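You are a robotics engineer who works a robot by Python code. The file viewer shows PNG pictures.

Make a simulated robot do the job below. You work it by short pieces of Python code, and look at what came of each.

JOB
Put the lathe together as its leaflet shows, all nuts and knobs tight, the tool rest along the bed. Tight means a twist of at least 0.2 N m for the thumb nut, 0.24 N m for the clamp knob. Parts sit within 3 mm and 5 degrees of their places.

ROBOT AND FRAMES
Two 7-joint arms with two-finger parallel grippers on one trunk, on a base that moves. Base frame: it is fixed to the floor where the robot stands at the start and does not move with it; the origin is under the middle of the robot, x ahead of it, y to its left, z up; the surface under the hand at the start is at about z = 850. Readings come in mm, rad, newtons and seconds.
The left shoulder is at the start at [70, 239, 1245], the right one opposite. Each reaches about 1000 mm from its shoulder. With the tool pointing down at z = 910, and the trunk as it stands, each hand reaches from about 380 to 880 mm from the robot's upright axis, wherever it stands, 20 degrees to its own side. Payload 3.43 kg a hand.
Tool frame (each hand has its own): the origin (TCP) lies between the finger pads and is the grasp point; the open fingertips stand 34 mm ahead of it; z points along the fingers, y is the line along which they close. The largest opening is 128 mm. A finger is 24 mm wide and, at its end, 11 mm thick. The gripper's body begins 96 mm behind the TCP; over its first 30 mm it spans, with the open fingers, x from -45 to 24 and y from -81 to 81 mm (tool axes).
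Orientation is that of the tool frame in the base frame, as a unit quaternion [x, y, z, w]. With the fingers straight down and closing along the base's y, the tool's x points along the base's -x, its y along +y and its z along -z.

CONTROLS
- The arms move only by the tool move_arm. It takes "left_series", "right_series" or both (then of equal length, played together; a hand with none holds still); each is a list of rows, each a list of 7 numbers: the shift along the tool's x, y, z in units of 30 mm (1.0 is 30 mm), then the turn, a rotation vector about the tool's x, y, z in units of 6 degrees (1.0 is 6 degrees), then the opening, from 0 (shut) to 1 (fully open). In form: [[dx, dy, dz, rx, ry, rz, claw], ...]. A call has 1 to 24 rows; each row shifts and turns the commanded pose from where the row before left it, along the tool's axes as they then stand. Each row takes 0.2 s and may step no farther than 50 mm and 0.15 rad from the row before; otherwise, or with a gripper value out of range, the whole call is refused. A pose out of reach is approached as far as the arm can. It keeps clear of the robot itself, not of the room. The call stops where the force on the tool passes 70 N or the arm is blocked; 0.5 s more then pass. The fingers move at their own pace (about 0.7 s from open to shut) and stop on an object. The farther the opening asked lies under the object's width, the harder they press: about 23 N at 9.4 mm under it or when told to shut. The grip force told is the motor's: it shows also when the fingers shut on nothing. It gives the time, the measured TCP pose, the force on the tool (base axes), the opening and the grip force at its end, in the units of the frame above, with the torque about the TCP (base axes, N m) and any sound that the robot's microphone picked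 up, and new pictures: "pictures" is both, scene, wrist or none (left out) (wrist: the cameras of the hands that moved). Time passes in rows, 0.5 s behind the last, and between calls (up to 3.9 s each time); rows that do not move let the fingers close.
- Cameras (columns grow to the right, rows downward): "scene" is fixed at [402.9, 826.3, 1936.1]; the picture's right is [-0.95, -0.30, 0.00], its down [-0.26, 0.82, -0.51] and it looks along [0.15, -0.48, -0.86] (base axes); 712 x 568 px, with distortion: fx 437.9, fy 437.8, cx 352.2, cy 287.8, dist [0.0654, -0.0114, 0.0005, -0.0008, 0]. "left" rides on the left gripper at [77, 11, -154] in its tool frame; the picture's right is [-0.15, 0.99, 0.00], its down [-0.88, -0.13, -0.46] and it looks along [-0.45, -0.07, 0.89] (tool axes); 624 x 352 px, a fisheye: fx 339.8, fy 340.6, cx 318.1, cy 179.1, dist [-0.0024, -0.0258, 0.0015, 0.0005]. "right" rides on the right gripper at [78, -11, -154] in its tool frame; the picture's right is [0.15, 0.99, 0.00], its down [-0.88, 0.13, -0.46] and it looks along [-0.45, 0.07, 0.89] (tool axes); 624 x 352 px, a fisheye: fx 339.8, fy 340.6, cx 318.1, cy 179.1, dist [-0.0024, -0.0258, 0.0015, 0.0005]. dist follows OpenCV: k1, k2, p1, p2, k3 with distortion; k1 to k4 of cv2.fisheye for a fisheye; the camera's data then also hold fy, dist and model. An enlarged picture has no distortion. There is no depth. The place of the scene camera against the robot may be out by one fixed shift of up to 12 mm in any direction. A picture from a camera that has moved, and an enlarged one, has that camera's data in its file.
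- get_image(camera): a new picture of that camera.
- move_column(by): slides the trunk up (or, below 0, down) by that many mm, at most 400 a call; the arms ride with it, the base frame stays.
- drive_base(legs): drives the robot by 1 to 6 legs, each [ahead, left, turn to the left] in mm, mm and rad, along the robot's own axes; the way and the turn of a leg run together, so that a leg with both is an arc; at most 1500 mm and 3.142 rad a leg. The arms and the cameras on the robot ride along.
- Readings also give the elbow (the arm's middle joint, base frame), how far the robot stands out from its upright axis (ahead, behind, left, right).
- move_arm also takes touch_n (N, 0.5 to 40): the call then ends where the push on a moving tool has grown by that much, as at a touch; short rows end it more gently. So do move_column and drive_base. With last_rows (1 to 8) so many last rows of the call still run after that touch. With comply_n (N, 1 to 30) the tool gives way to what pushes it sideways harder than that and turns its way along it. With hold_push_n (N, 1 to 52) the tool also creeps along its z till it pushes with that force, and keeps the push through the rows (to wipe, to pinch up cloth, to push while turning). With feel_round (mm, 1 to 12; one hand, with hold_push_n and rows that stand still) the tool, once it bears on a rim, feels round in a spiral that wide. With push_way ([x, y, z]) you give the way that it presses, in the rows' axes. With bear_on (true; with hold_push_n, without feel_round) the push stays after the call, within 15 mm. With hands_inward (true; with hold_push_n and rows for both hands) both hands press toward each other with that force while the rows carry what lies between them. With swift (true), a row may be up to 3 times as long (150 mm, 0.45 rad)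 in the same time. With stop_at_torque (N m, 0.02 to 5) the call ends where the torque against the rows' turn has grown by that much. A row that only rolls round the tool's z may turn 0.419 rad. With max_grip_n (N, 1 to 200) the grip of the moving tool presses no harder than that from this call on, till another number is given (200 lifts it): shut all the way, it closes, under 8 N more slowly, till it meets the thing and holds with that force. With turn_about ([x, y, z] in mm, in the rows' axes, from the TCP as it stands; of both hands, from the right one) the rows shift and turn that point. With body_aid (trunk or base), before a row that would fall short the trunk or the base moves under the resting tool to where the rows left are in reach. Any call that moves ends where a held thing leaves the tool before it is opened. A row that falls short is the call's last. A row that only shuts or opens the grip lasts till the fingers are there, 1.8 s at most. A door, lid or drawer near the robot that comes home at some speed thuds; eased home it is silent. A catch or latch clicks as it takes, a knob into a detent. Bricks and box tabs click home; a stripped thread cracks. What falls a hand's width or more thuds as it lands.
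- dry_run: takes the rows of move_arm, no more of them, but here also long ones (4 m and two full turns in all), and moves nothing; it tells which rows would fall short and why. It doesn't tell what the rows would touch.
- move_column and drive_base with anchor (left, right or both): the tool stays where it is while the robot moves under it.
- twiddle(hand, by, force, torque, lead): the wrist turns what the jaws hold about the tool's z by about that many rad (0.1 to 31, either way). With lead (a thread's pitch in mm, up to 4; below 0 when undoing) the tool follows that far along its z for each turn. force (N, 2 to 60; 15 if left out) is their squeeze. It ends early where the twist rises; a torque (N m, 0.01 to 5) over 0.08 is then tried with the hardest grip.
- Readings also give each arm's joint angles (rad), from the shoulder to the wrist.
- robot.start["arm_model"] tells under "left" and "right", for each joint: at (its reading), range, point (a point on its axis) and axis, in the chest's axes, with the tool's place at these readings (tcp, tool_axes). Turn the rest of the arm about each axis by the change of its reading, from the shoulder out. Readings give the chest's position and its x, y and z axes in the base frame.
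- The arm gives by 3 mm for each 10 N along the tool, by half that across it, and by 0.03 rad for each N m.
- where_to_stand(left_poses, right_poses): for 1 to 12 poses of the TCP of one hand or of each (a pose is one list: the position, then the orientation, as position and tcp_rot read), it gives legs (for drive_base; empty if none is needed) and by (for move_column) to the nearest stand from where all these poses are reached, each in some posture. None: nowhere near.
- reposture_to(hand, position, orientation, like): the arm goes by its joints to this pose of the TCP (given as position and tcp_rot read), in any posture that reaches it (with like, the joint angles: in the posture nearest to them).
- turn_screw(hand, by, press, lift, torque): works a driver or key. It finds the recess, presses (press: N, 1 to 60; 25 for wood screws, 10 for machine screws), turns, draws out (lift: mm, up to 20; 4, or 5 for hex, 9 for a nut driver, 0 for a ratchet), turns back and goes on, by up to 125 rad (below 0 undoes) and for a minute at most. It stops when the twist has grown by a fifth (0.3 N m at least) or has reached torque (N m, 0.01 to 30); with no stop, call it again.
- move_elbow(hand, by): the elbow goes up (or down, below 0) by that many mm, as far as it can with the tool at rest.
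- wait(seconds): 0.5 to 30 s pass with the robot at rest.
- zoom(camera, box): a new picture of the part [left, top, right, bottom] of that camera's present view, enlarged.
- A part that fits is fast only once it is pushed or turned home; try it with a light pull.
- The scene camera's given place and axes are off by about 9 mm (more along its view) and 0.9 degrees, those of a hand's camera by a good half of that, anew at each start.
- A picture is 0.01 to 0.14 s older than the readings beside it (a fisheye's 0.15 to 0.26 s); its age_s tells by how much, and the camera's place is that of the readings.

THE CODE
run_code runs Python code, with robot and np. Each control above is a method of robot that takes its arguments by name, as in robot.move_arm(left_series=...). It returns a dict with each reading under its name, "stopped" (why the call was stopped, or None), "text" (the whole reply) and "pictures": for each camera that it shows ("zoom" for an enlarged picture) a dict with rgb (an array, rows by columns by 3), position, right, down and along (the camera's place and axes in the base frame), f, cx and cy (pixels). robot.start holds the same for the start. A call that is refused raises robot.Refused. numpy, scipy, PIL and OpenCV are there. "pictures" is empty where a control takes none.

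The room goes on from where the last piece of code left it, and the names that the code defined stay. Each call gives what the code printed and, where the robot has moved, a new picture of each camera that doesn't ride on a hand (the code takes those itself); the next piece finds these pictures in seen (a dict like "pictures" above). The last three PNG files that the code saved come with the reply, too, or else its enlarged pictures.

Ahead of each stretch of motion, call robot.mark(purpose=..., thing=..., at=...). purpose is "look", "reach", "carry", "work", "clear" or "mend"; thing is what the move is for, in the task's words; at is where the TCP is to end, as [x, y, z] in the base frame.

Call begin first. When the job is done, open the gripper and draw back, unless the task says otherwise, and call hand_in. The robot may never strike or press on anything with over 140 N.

Request:
begin()

```text
The code runs in /workdir/runs/start0.
clock: 0.0
left_position: [706.4, 138.3, 1208.9]
left_tcp_rot: [-0.001, 1.0, 0.001, 0.0]
left_force: [0.0, -0.1, -0.4]
left_wrist_torque: [0.0, 0.03, 0.0]
left_grip_width: 128.0
left_grasp_force: 0.1
left_joint angles: [1.869, 0.377, -1.545, 1.206, -1.36, 1.792, -2.285]
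left_elbow: [463.0, 366.6, 1365.3]
right_position: [405.4, -330.9, 1228.6]
right_tcp_rot: [0.0, 1.0, 0.001, -0.001]
right_force: [1.0, -1.1, 1.1]
right_wrist_torque: [0.04, 0.0, -0.03]
right_grip_width: 127.9
right_grasp_force: 0.1
right_joint angles: [1.796, 1.087, -1.108, 2.218, -1.051, 2.009, -1.868]
right_elbow: [287.7, -605.4, 1309.6]
trunk travel left (down, up): [-725.0, 215.0]
robot x, y, heading: [0.0, -1.0, 0.001]
stands out: [761.0, 299.0, 440.0, 686.0]
chest position: [4.9, -1.0, 1245.0]
chest axes: [[1.0, 0.0, -0.0041], [0.0, 1.0, 0.001], [0.0041, -0.001, 1.0]]
at 0 s; pictures: scene
```

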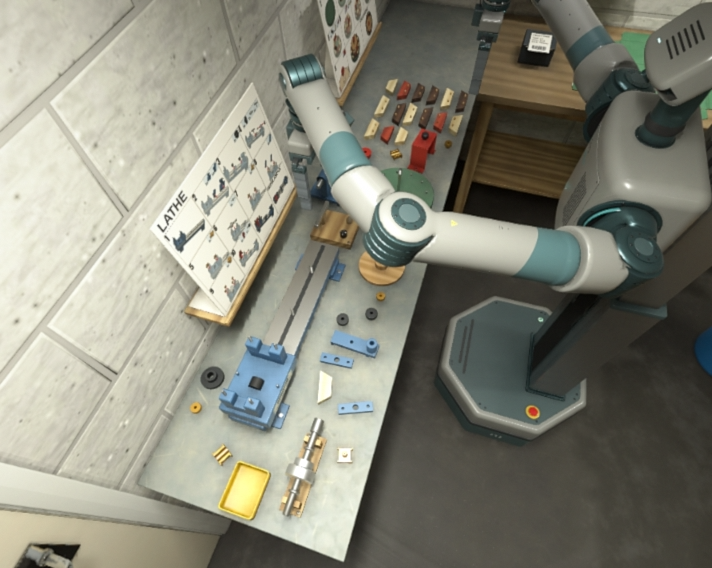

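```python
from PIL import Image
import cv2
def save(p,name):
    Image.fromarray(p['rgb']).save(name)
r=robot.zoom(camera='scene',box=[140,70,320,330])
print(r['text'])
p=r['pictures']['zoom']; print({k:(v if k!='rgb' else v.shape) for k,v in p.items()})
save(p,'a.png')
r=robot.get_image(camera='left'); save(r['pictures']['left'],'b.png'); print({k:(v if k!='rgb' else v.shape) for k,v in r['pictures']['left'].items()})
r=robot.get_image(camera='right'); save(r['pictures']['right'],'c.png')
print(robot.start.keys()); print(robot.start['arm_model'])
```

```text
2.22 times; it has an f, cx and cy of its own
{'position': array([ 402.9,  826.3, 1936.1]), 'right': array([-0.9541, -0.2996,  0.    ]), 'down': array([-0.2583,  0.8226, -0.5066]), 'along': array([ 0.1518, -0.4834, -0.8622]), 'f': 973.5, 'cx': 623.2, 'cy': 477.1, 'age_s': 0.068, 'rgb': (571, 712, 3)}
{'position': array([ 628.5,  151.1, 1362.6]), 'right': array([0.1452, 0.9894, 0.0022]), 'down': array([ 0.8806, -0.1303,  0.4556]), 'along': array([ 0.451 , -0.0641, -0.8902]), 'f': 339.8, 'cx': 318.1, 'cy': 179.1, 'fy': 340.6, 'dist': array([-0.0024, -0.0258,  0.0015,  0.0005]), 'model': 'fisheye', 'age_s': 0.219, 'rgb': (352, 624, 3)}
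dict_keys(['stopped', 'text', 'clock', 'left_position', 'left_tcp_rot', 'left_force', 'left_wrist_torque', 'left_grip_width', 'left_grasp_force', 'left_joint angles', 'left_elbow', 'right_position', 'right_tcp_rot', 'right_force', 'right_wrist_torque', 'right_grip_width', 'right_grasp_force', 'right_joint angles', 'right_elbow', 'trunk travel left (down, up)', 'robot x, y, heading', 'stands out', 'chest position', 'chest axes', 'pictures', 'arm_model'])
{'left': {'at': [1.86907, 0.37699, -1.54497, 1.20532, -1.35874, 1.7921, -2.28464], 'range': [[-1.15192, 2.96706], [-0.40143, 2.56563], [-2.56563, 2.56563], [0.03491, 2.51327], [-2.86234, 2.86234], [-2.00713, 2.00713], [-3.00197, 3.00197]], 'point': [[64.9, 164.5, 0.5], [64.9, 240.7, 0.4], [179.0, 288.0, 35.9], [456.4, 368.2, 123.2], [548.2, 310.9, 154.3], [694.2, 142.4, 205.8], [694.7, 142.4, 150.8]], 'axis': [[0.0, -1.0, 0.001], [-0.2977, 0.0009, 0.9547], [-0.8876, -0.3684, -0.2764], [0.3067, -0.025, -0.9515], [-0.6382, 0.7362, -0.2251], [0.7549, 0.6559, 0.0049], [-0.0075, 0.0011, 1.0]], 'slides': [False, False, False, False, False, False, False], 'tcp': [696.0, 142.2, -30.2], 'tool_axes': [[-1.0, -0.0015, -0.0075], [-0.0015, 1.0, -0.0011], [0.0075, -0.0011, -1.0]]}, 'right': {'at': [1.79629, 1.08804, -1.10863, 2.21831, -1.05139, 2.00922, -1.8682], 'range': [[-1.15192, 2.96706], [-0.40143, 2.56563], [-2.56563, 2.56563], [0.03491, 2.51327], [-2.86234, 2.86234], [-2.00713, 2.00713], [-3.00197, 3.00197]], 'point': [[64.9, -162.1, 0.8], [64.9, -238.2, 0.9], [123.0, -352.0, 14.6], [280.4, -604.0, 66.5], [333.7, -525.6, 127.2], [393.7, -327.4, 224.6], [394.1, -327.4, 169.6]], 'axis': [[0.0, -1.0, 0.001], [0.2275, -0.001, -0.9738], [0.452, -0.8856, 0.1065], [-0.5882, -0.2062, 0.782], [0.2622, 0.8661, 0.4256], [-0.9561, 0.293, -0.0072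], [0.0072, -0.001, -1.0]], 'slides': [False, False, False, False, False, False, False], 'tcp': [395.4, -327.6, -11.4], 'tool_axes': [[-1.0, 0.0, -0.0072], [0.0, 1.0, -0.001], [0.0072, -0.001, -1.0]]}}
at 0 s; pictures: a.png, b.png, c.png
```

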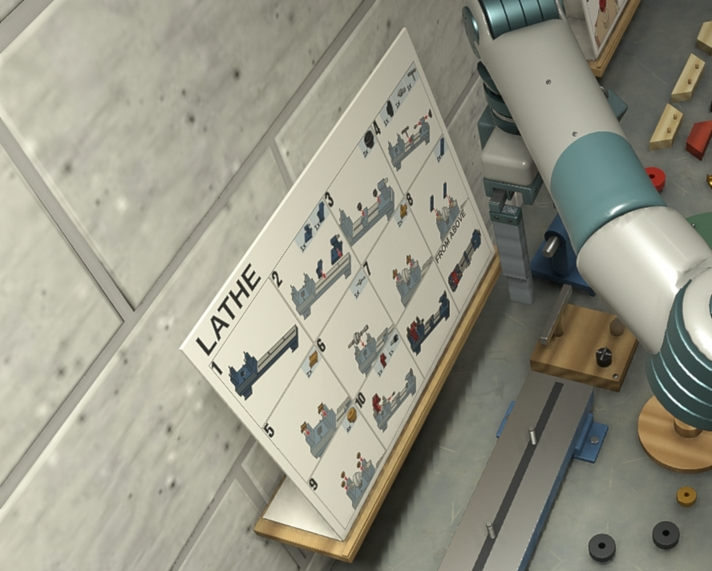

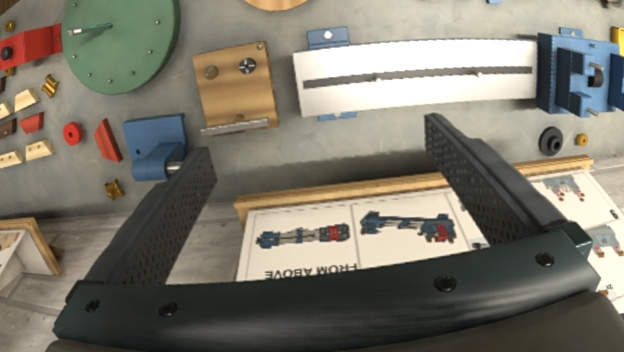

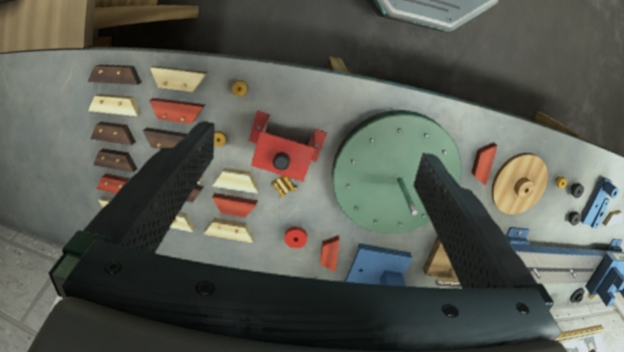

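```python
def proj(p,X):
    X=np.atleast_2d(np.array(X,float))-p['position']
    x=X@p['right'];y=X@p['down'];z=X@p['along']
    if p.get('model')=='fisheye':
        r=np.hypot(x,y);th=np.arctan2(r,z);k=p['dist']
        td=th*(1+k[0]*th**2+k[1]*th**4+k[2]*th**6+k[3]*th**8)
        s=td/np.maximum(r,1e-9)
        return np.c_[p['cx']+p['f']*x*s,p['cy']+p.get('fy',p['f'])*y*s]
    x=x/z;y=y/z
    if 'dist' in p and p['dist'] is not None:
        k=p['dist'];r2=x*x+y*y;c=1+k[0]*r2+k[1]*r2**2+k[4]*r2**3
        x,y=x*c+2*k[2]*x*y+k[3]*(r2+2*x*x),y*c+k[2]*(r2+2*y*y)+2*k[3]*x*y
    return np.c_[p['cx']+p['f']*x,p['cy']+p.get('fy',p['f'])*y]
def ray(p,uv):
    u,v=uv
    K=np.array([[p['f'],0,p['cx']],[0,p.get('fy',p['f']),p['cy']],[0,0,1.]])
    if p.get('model')=='fisheye':
        x=(u-p['cx'])/p['f'];y=(v-p['cy'])/p['fy'];td=np.hypot(x,y);k=p['dist'];th=td
        for i in range(30): th=td/(1+k[0]*th**2+k[1]*th**4+k[2]*th**6+k[3]*th**8)
        s=np.sin(th)/max(td,1e-9); d=np.array([x*s,y*s,np.cos(th)])
    elif p.get('dist') is not None:
        x,y=cv2.undistortPoints(np.array([[[u,v]]],float),K,np.array(p['dist']))[0,0]; d=np.array([x,y,1])
    else: d=np.array([(u-p['cx'])/p['f'],(v-p['cy'])/p['f'],1])
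    d=d[0]*p['right']+d[1]*p['down']+d[2]*p['along']
    return d/np.linalg.norm(d)
def onz(p,uv,z):
    d=ray(p,uv);return p['position']+d*(z-p['position'][2])/d[2]
def tri(*obs):
    A=np.zeros((3,3));b=np.zeros(3);L=[]
    for p,uv in obs:
        d=ray(p,uv);M=np.eye(3)-np.outer(d,d);A+=M;b+=M@p['position'];L.append((M,p['position']))
    X=np.linalg.solve(A,b);return X,[round(float(np.linalg.norm(M@(X-c))),1) for M,c in L]
pl=p
S0=robot.get_image(camera='scene')['pictures']['scene']
print({k:(v if k!='rgb' else v.shape) for k,v in S0.items()})
L0=robot.get_image(camera='left')['pictures']['left'];R0=robot.get_image(camera='right')['pictures']['right']
def Z(cam,box): return robot.zoom(camera=cam,box=list(map(int,box)))['pictures']['zoom']
# mosaic of scene zooms onto leaflet plane
cs=[(181,349),(405,28),(499,257),(343,540)]
dirs=np.array([ray(pl,c) for c in cs])
W,H=2000,1500
zs=[]
for x in range(140,300,55):
    for y in range(75,320,45):
        zs.append(Z('scene',[x,y,x+100,y+80]))
def mosaic(zs,dirs,W,H):
    out=np.zeros((H,W,3));wt=np.zeros((H,W,1))
    for z in zs:
        uv=proj(z,z['position']+dirs*1000).astype(np.float32)
        M=cv2.getPerspectiveTransform(uv,np.float32([[0,0],[W,0],[W,H],[0,H]]))
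        im=cv2.warpPerspective(z['rgb'],M,(W,H),flags=cv2.INTER_CUBIC).astype(float)
        m=np.zeros(z['rgb'].shape[:2],np.float32);m[5:-5,5:-5]=1
        m=cv2.warpPerspective(m,M,(W,H))[...,None]
        out+=im*m;wt+=m
    return (out/np.maximum(wt,1e-6)).clip(0,255).astype(np.uint8)
leaf=mosaic(zs,dirs,W,H)
Image.fromarray(leaf).save('a.png')
print(zs[0]['f'])
```

```text
{'position': array([ 402.9,  826.3, 1936.1]), 'right': array([-0.9541, -0.2996,  0.    ]), 'down': array([-0.2583,  0.8226, -0.5066]), 'along': array([ 0.1518, -0.4834, -0.8622]), 'f': 437.9, 'cx': 352.2, 'cy': 287.8, 'fy': 437.8, 'dist': array([ 0.0654, -0.0114,  0.0005, -0.0008,  0.    ]), 'model': 'radial', 'age_s': 0.068, 'rgb': (568, 712, 3)}
3169.8
at 0 s; pictures: a.png
```

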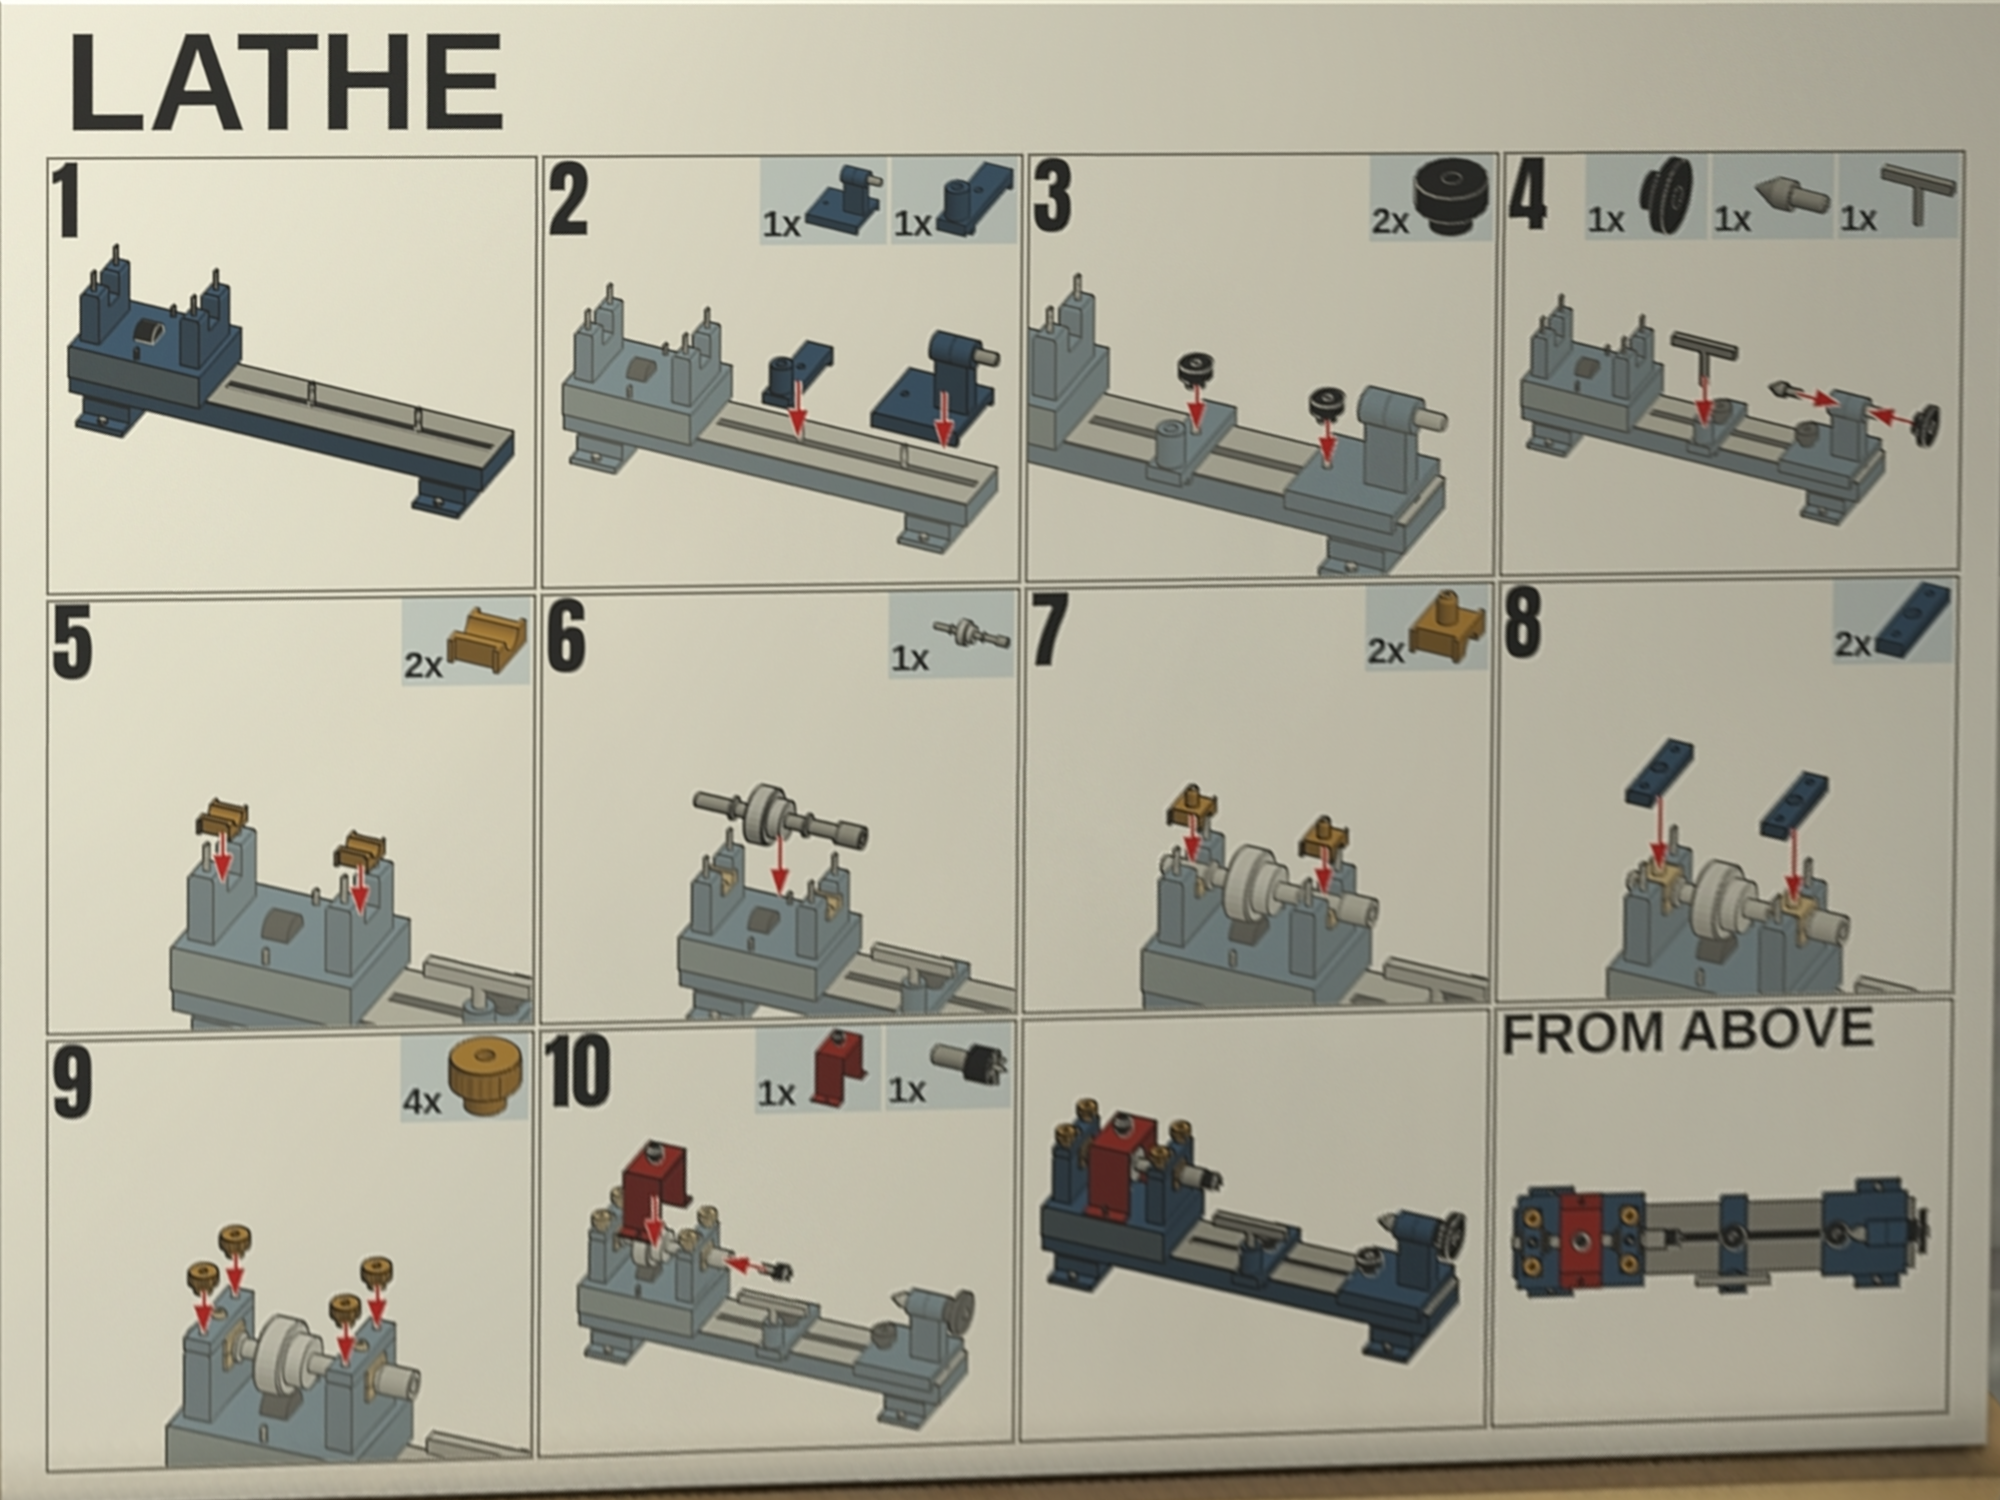

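```python
Image.fromarray(leaf).save('leaf.png')
def zs_(box,name,cam='scene',up=1.5):
    z=Z(cam,box); im=Image.fromarray(z['rgb']); im=im.resize((int(im.width*up),int(im.height*up)),Image.BICUBIC); im.save(name); return z
A=zs_([180,330,320,442],'a.png',up=2)
B=zs_([205,405,365,533],'b.png',up=2)
C=zs_([290,280,410,420],'c.png',up=2)
```

```text
at 0 s; pictures: a.png, b.png, c.png
```

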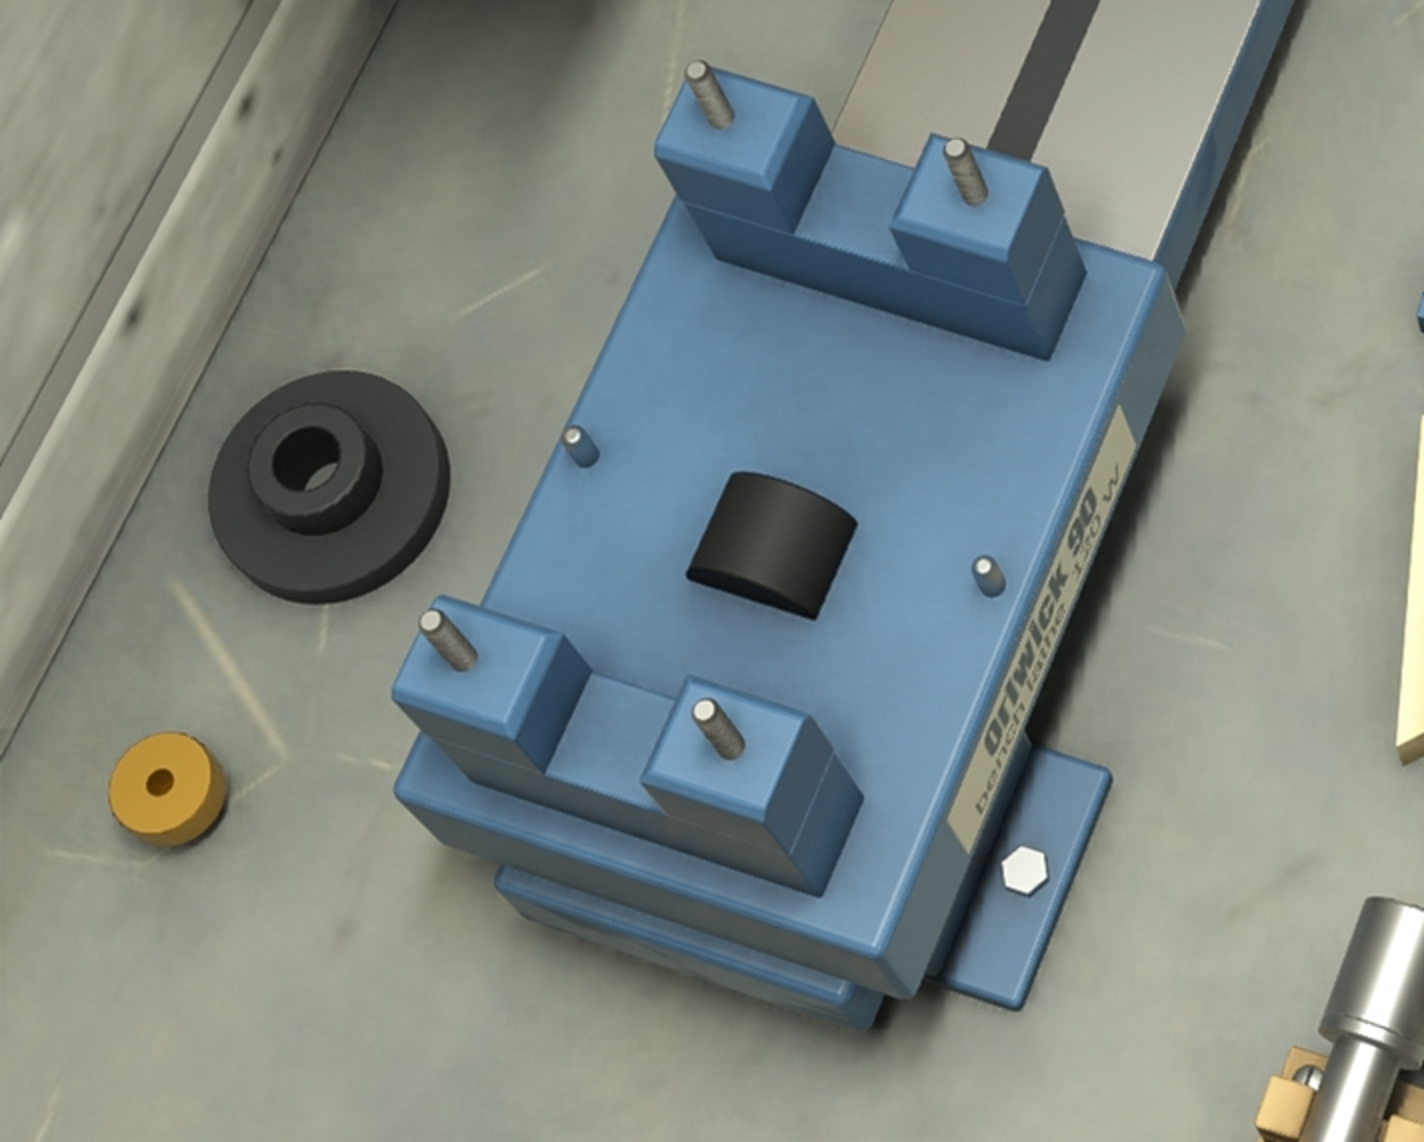

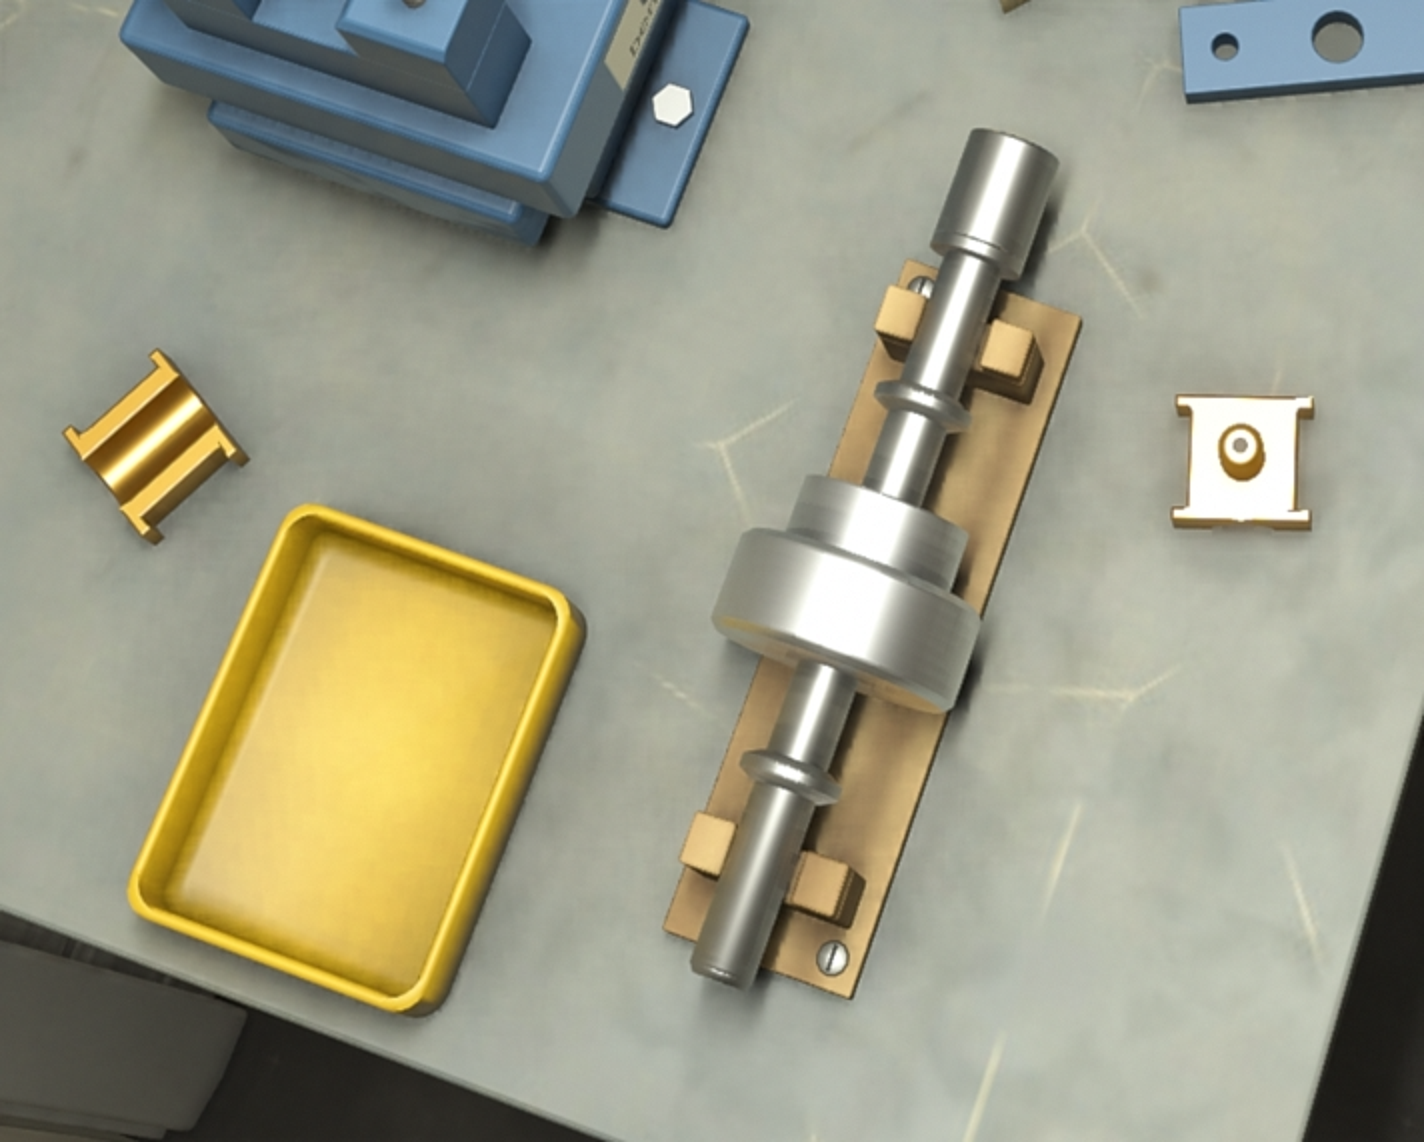

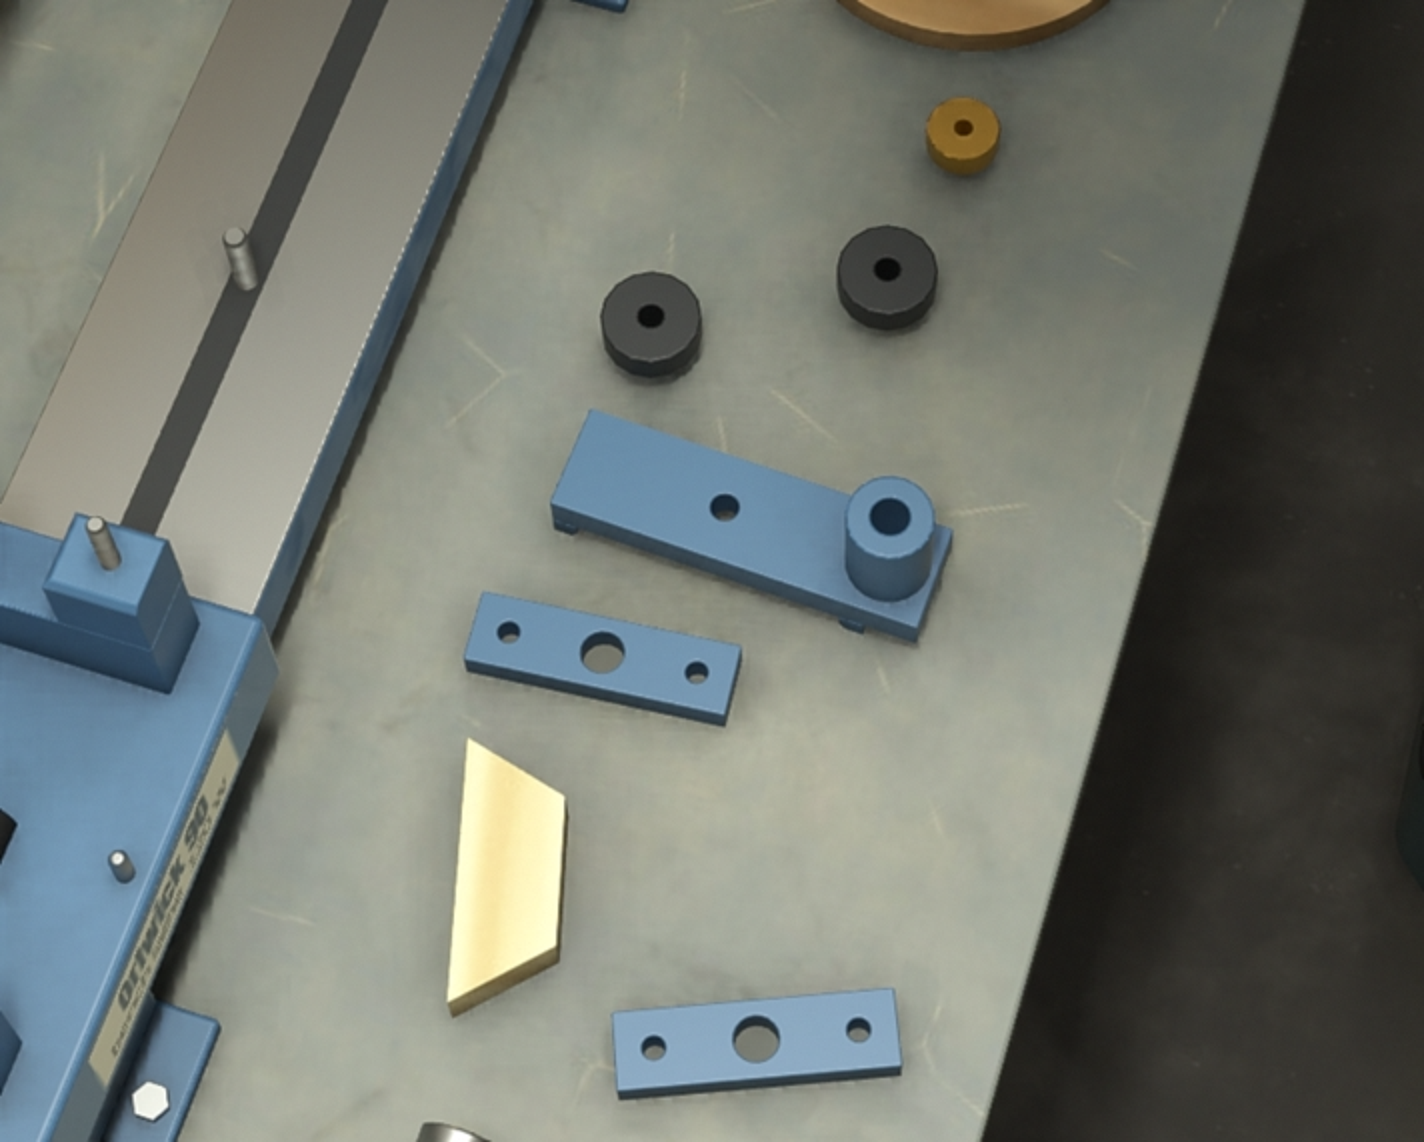

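```python
D=zs_([270,165,390,290],'a.png',up=2)
E=zs_([350,70,480,200],'b.png',up=2)
F=zs_([255,230,385,360],'c.png',up=2)
```

```text
at 0 s; pictures: a.png, b.png, c.png
```

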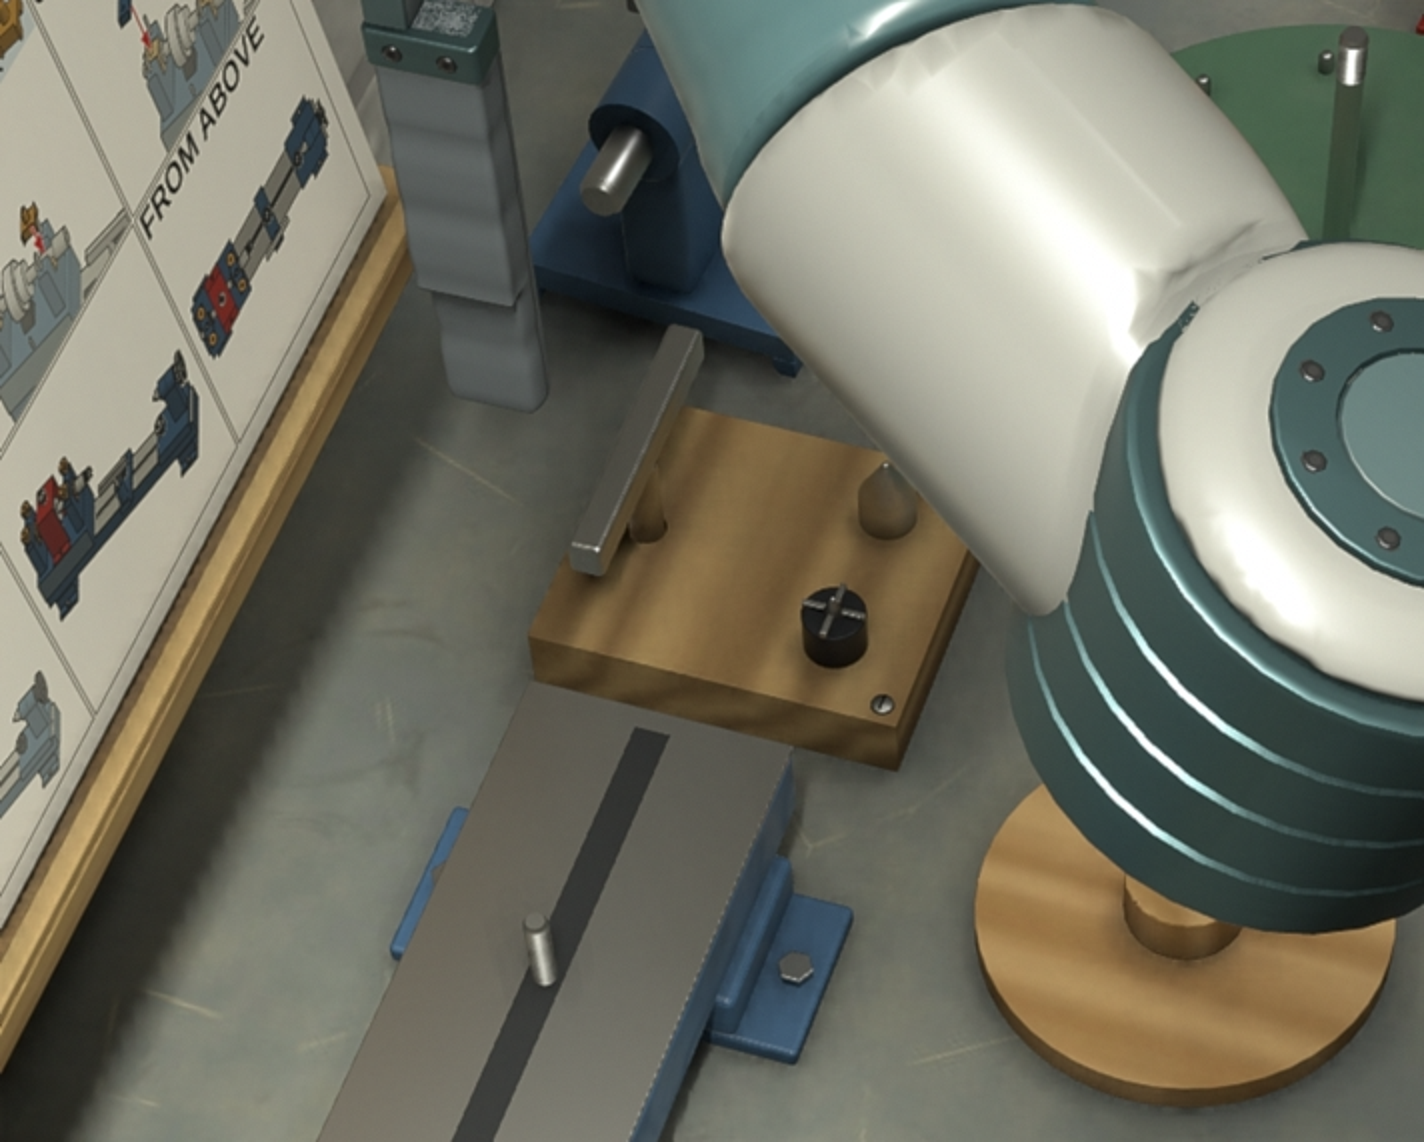

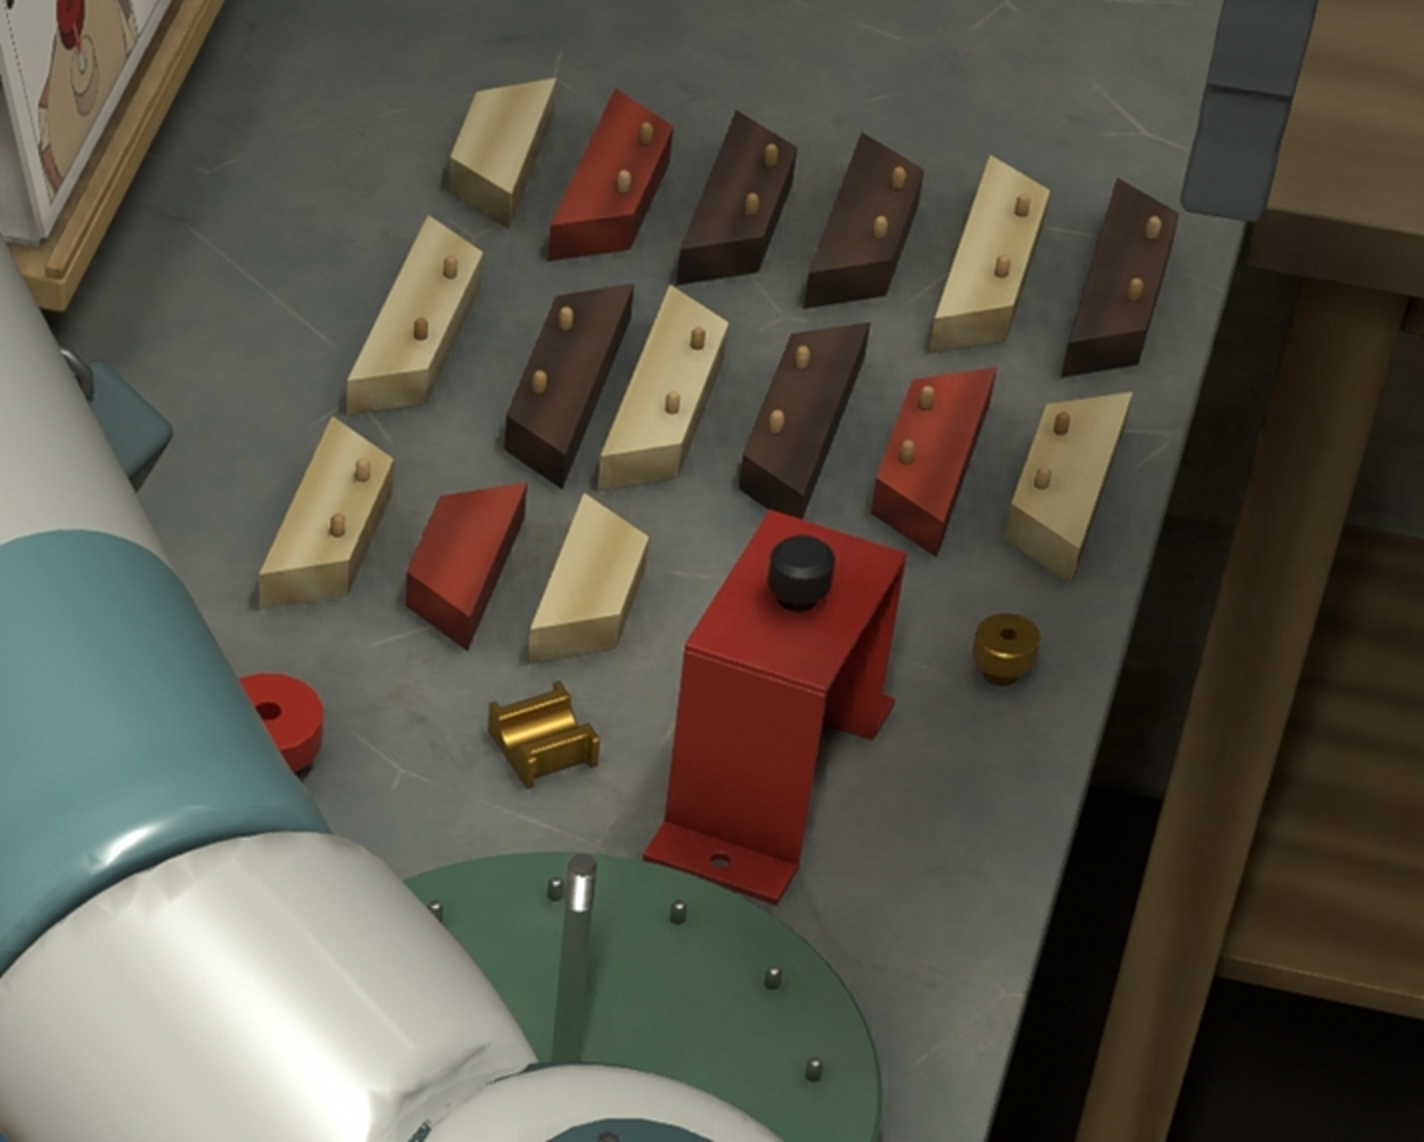

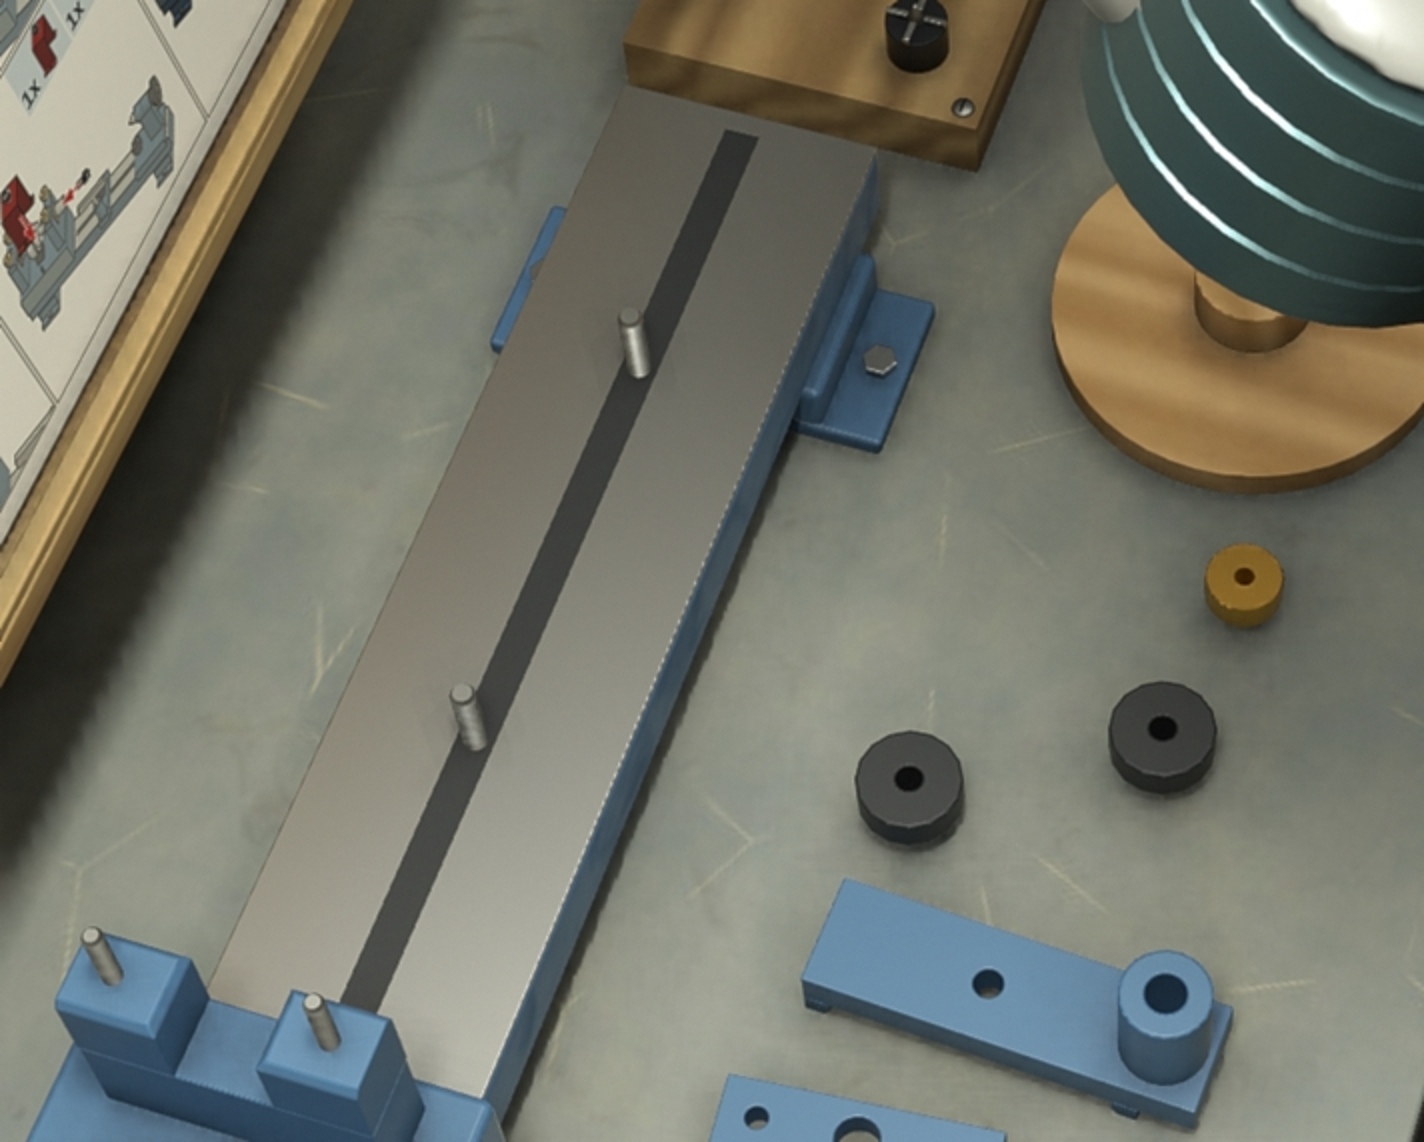

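```python
G=zs_([80,80,290,210],'a.png',cam='left',up=2.2)
H_=zs_([190,60,350,260],'b.png',cam='right',up=2.2)
I_=zs_([180,10,420,150],'c.png',cam='left',up=2.2)
```

```text
at 0 s; pictures: a.png, b.png, c.png
```

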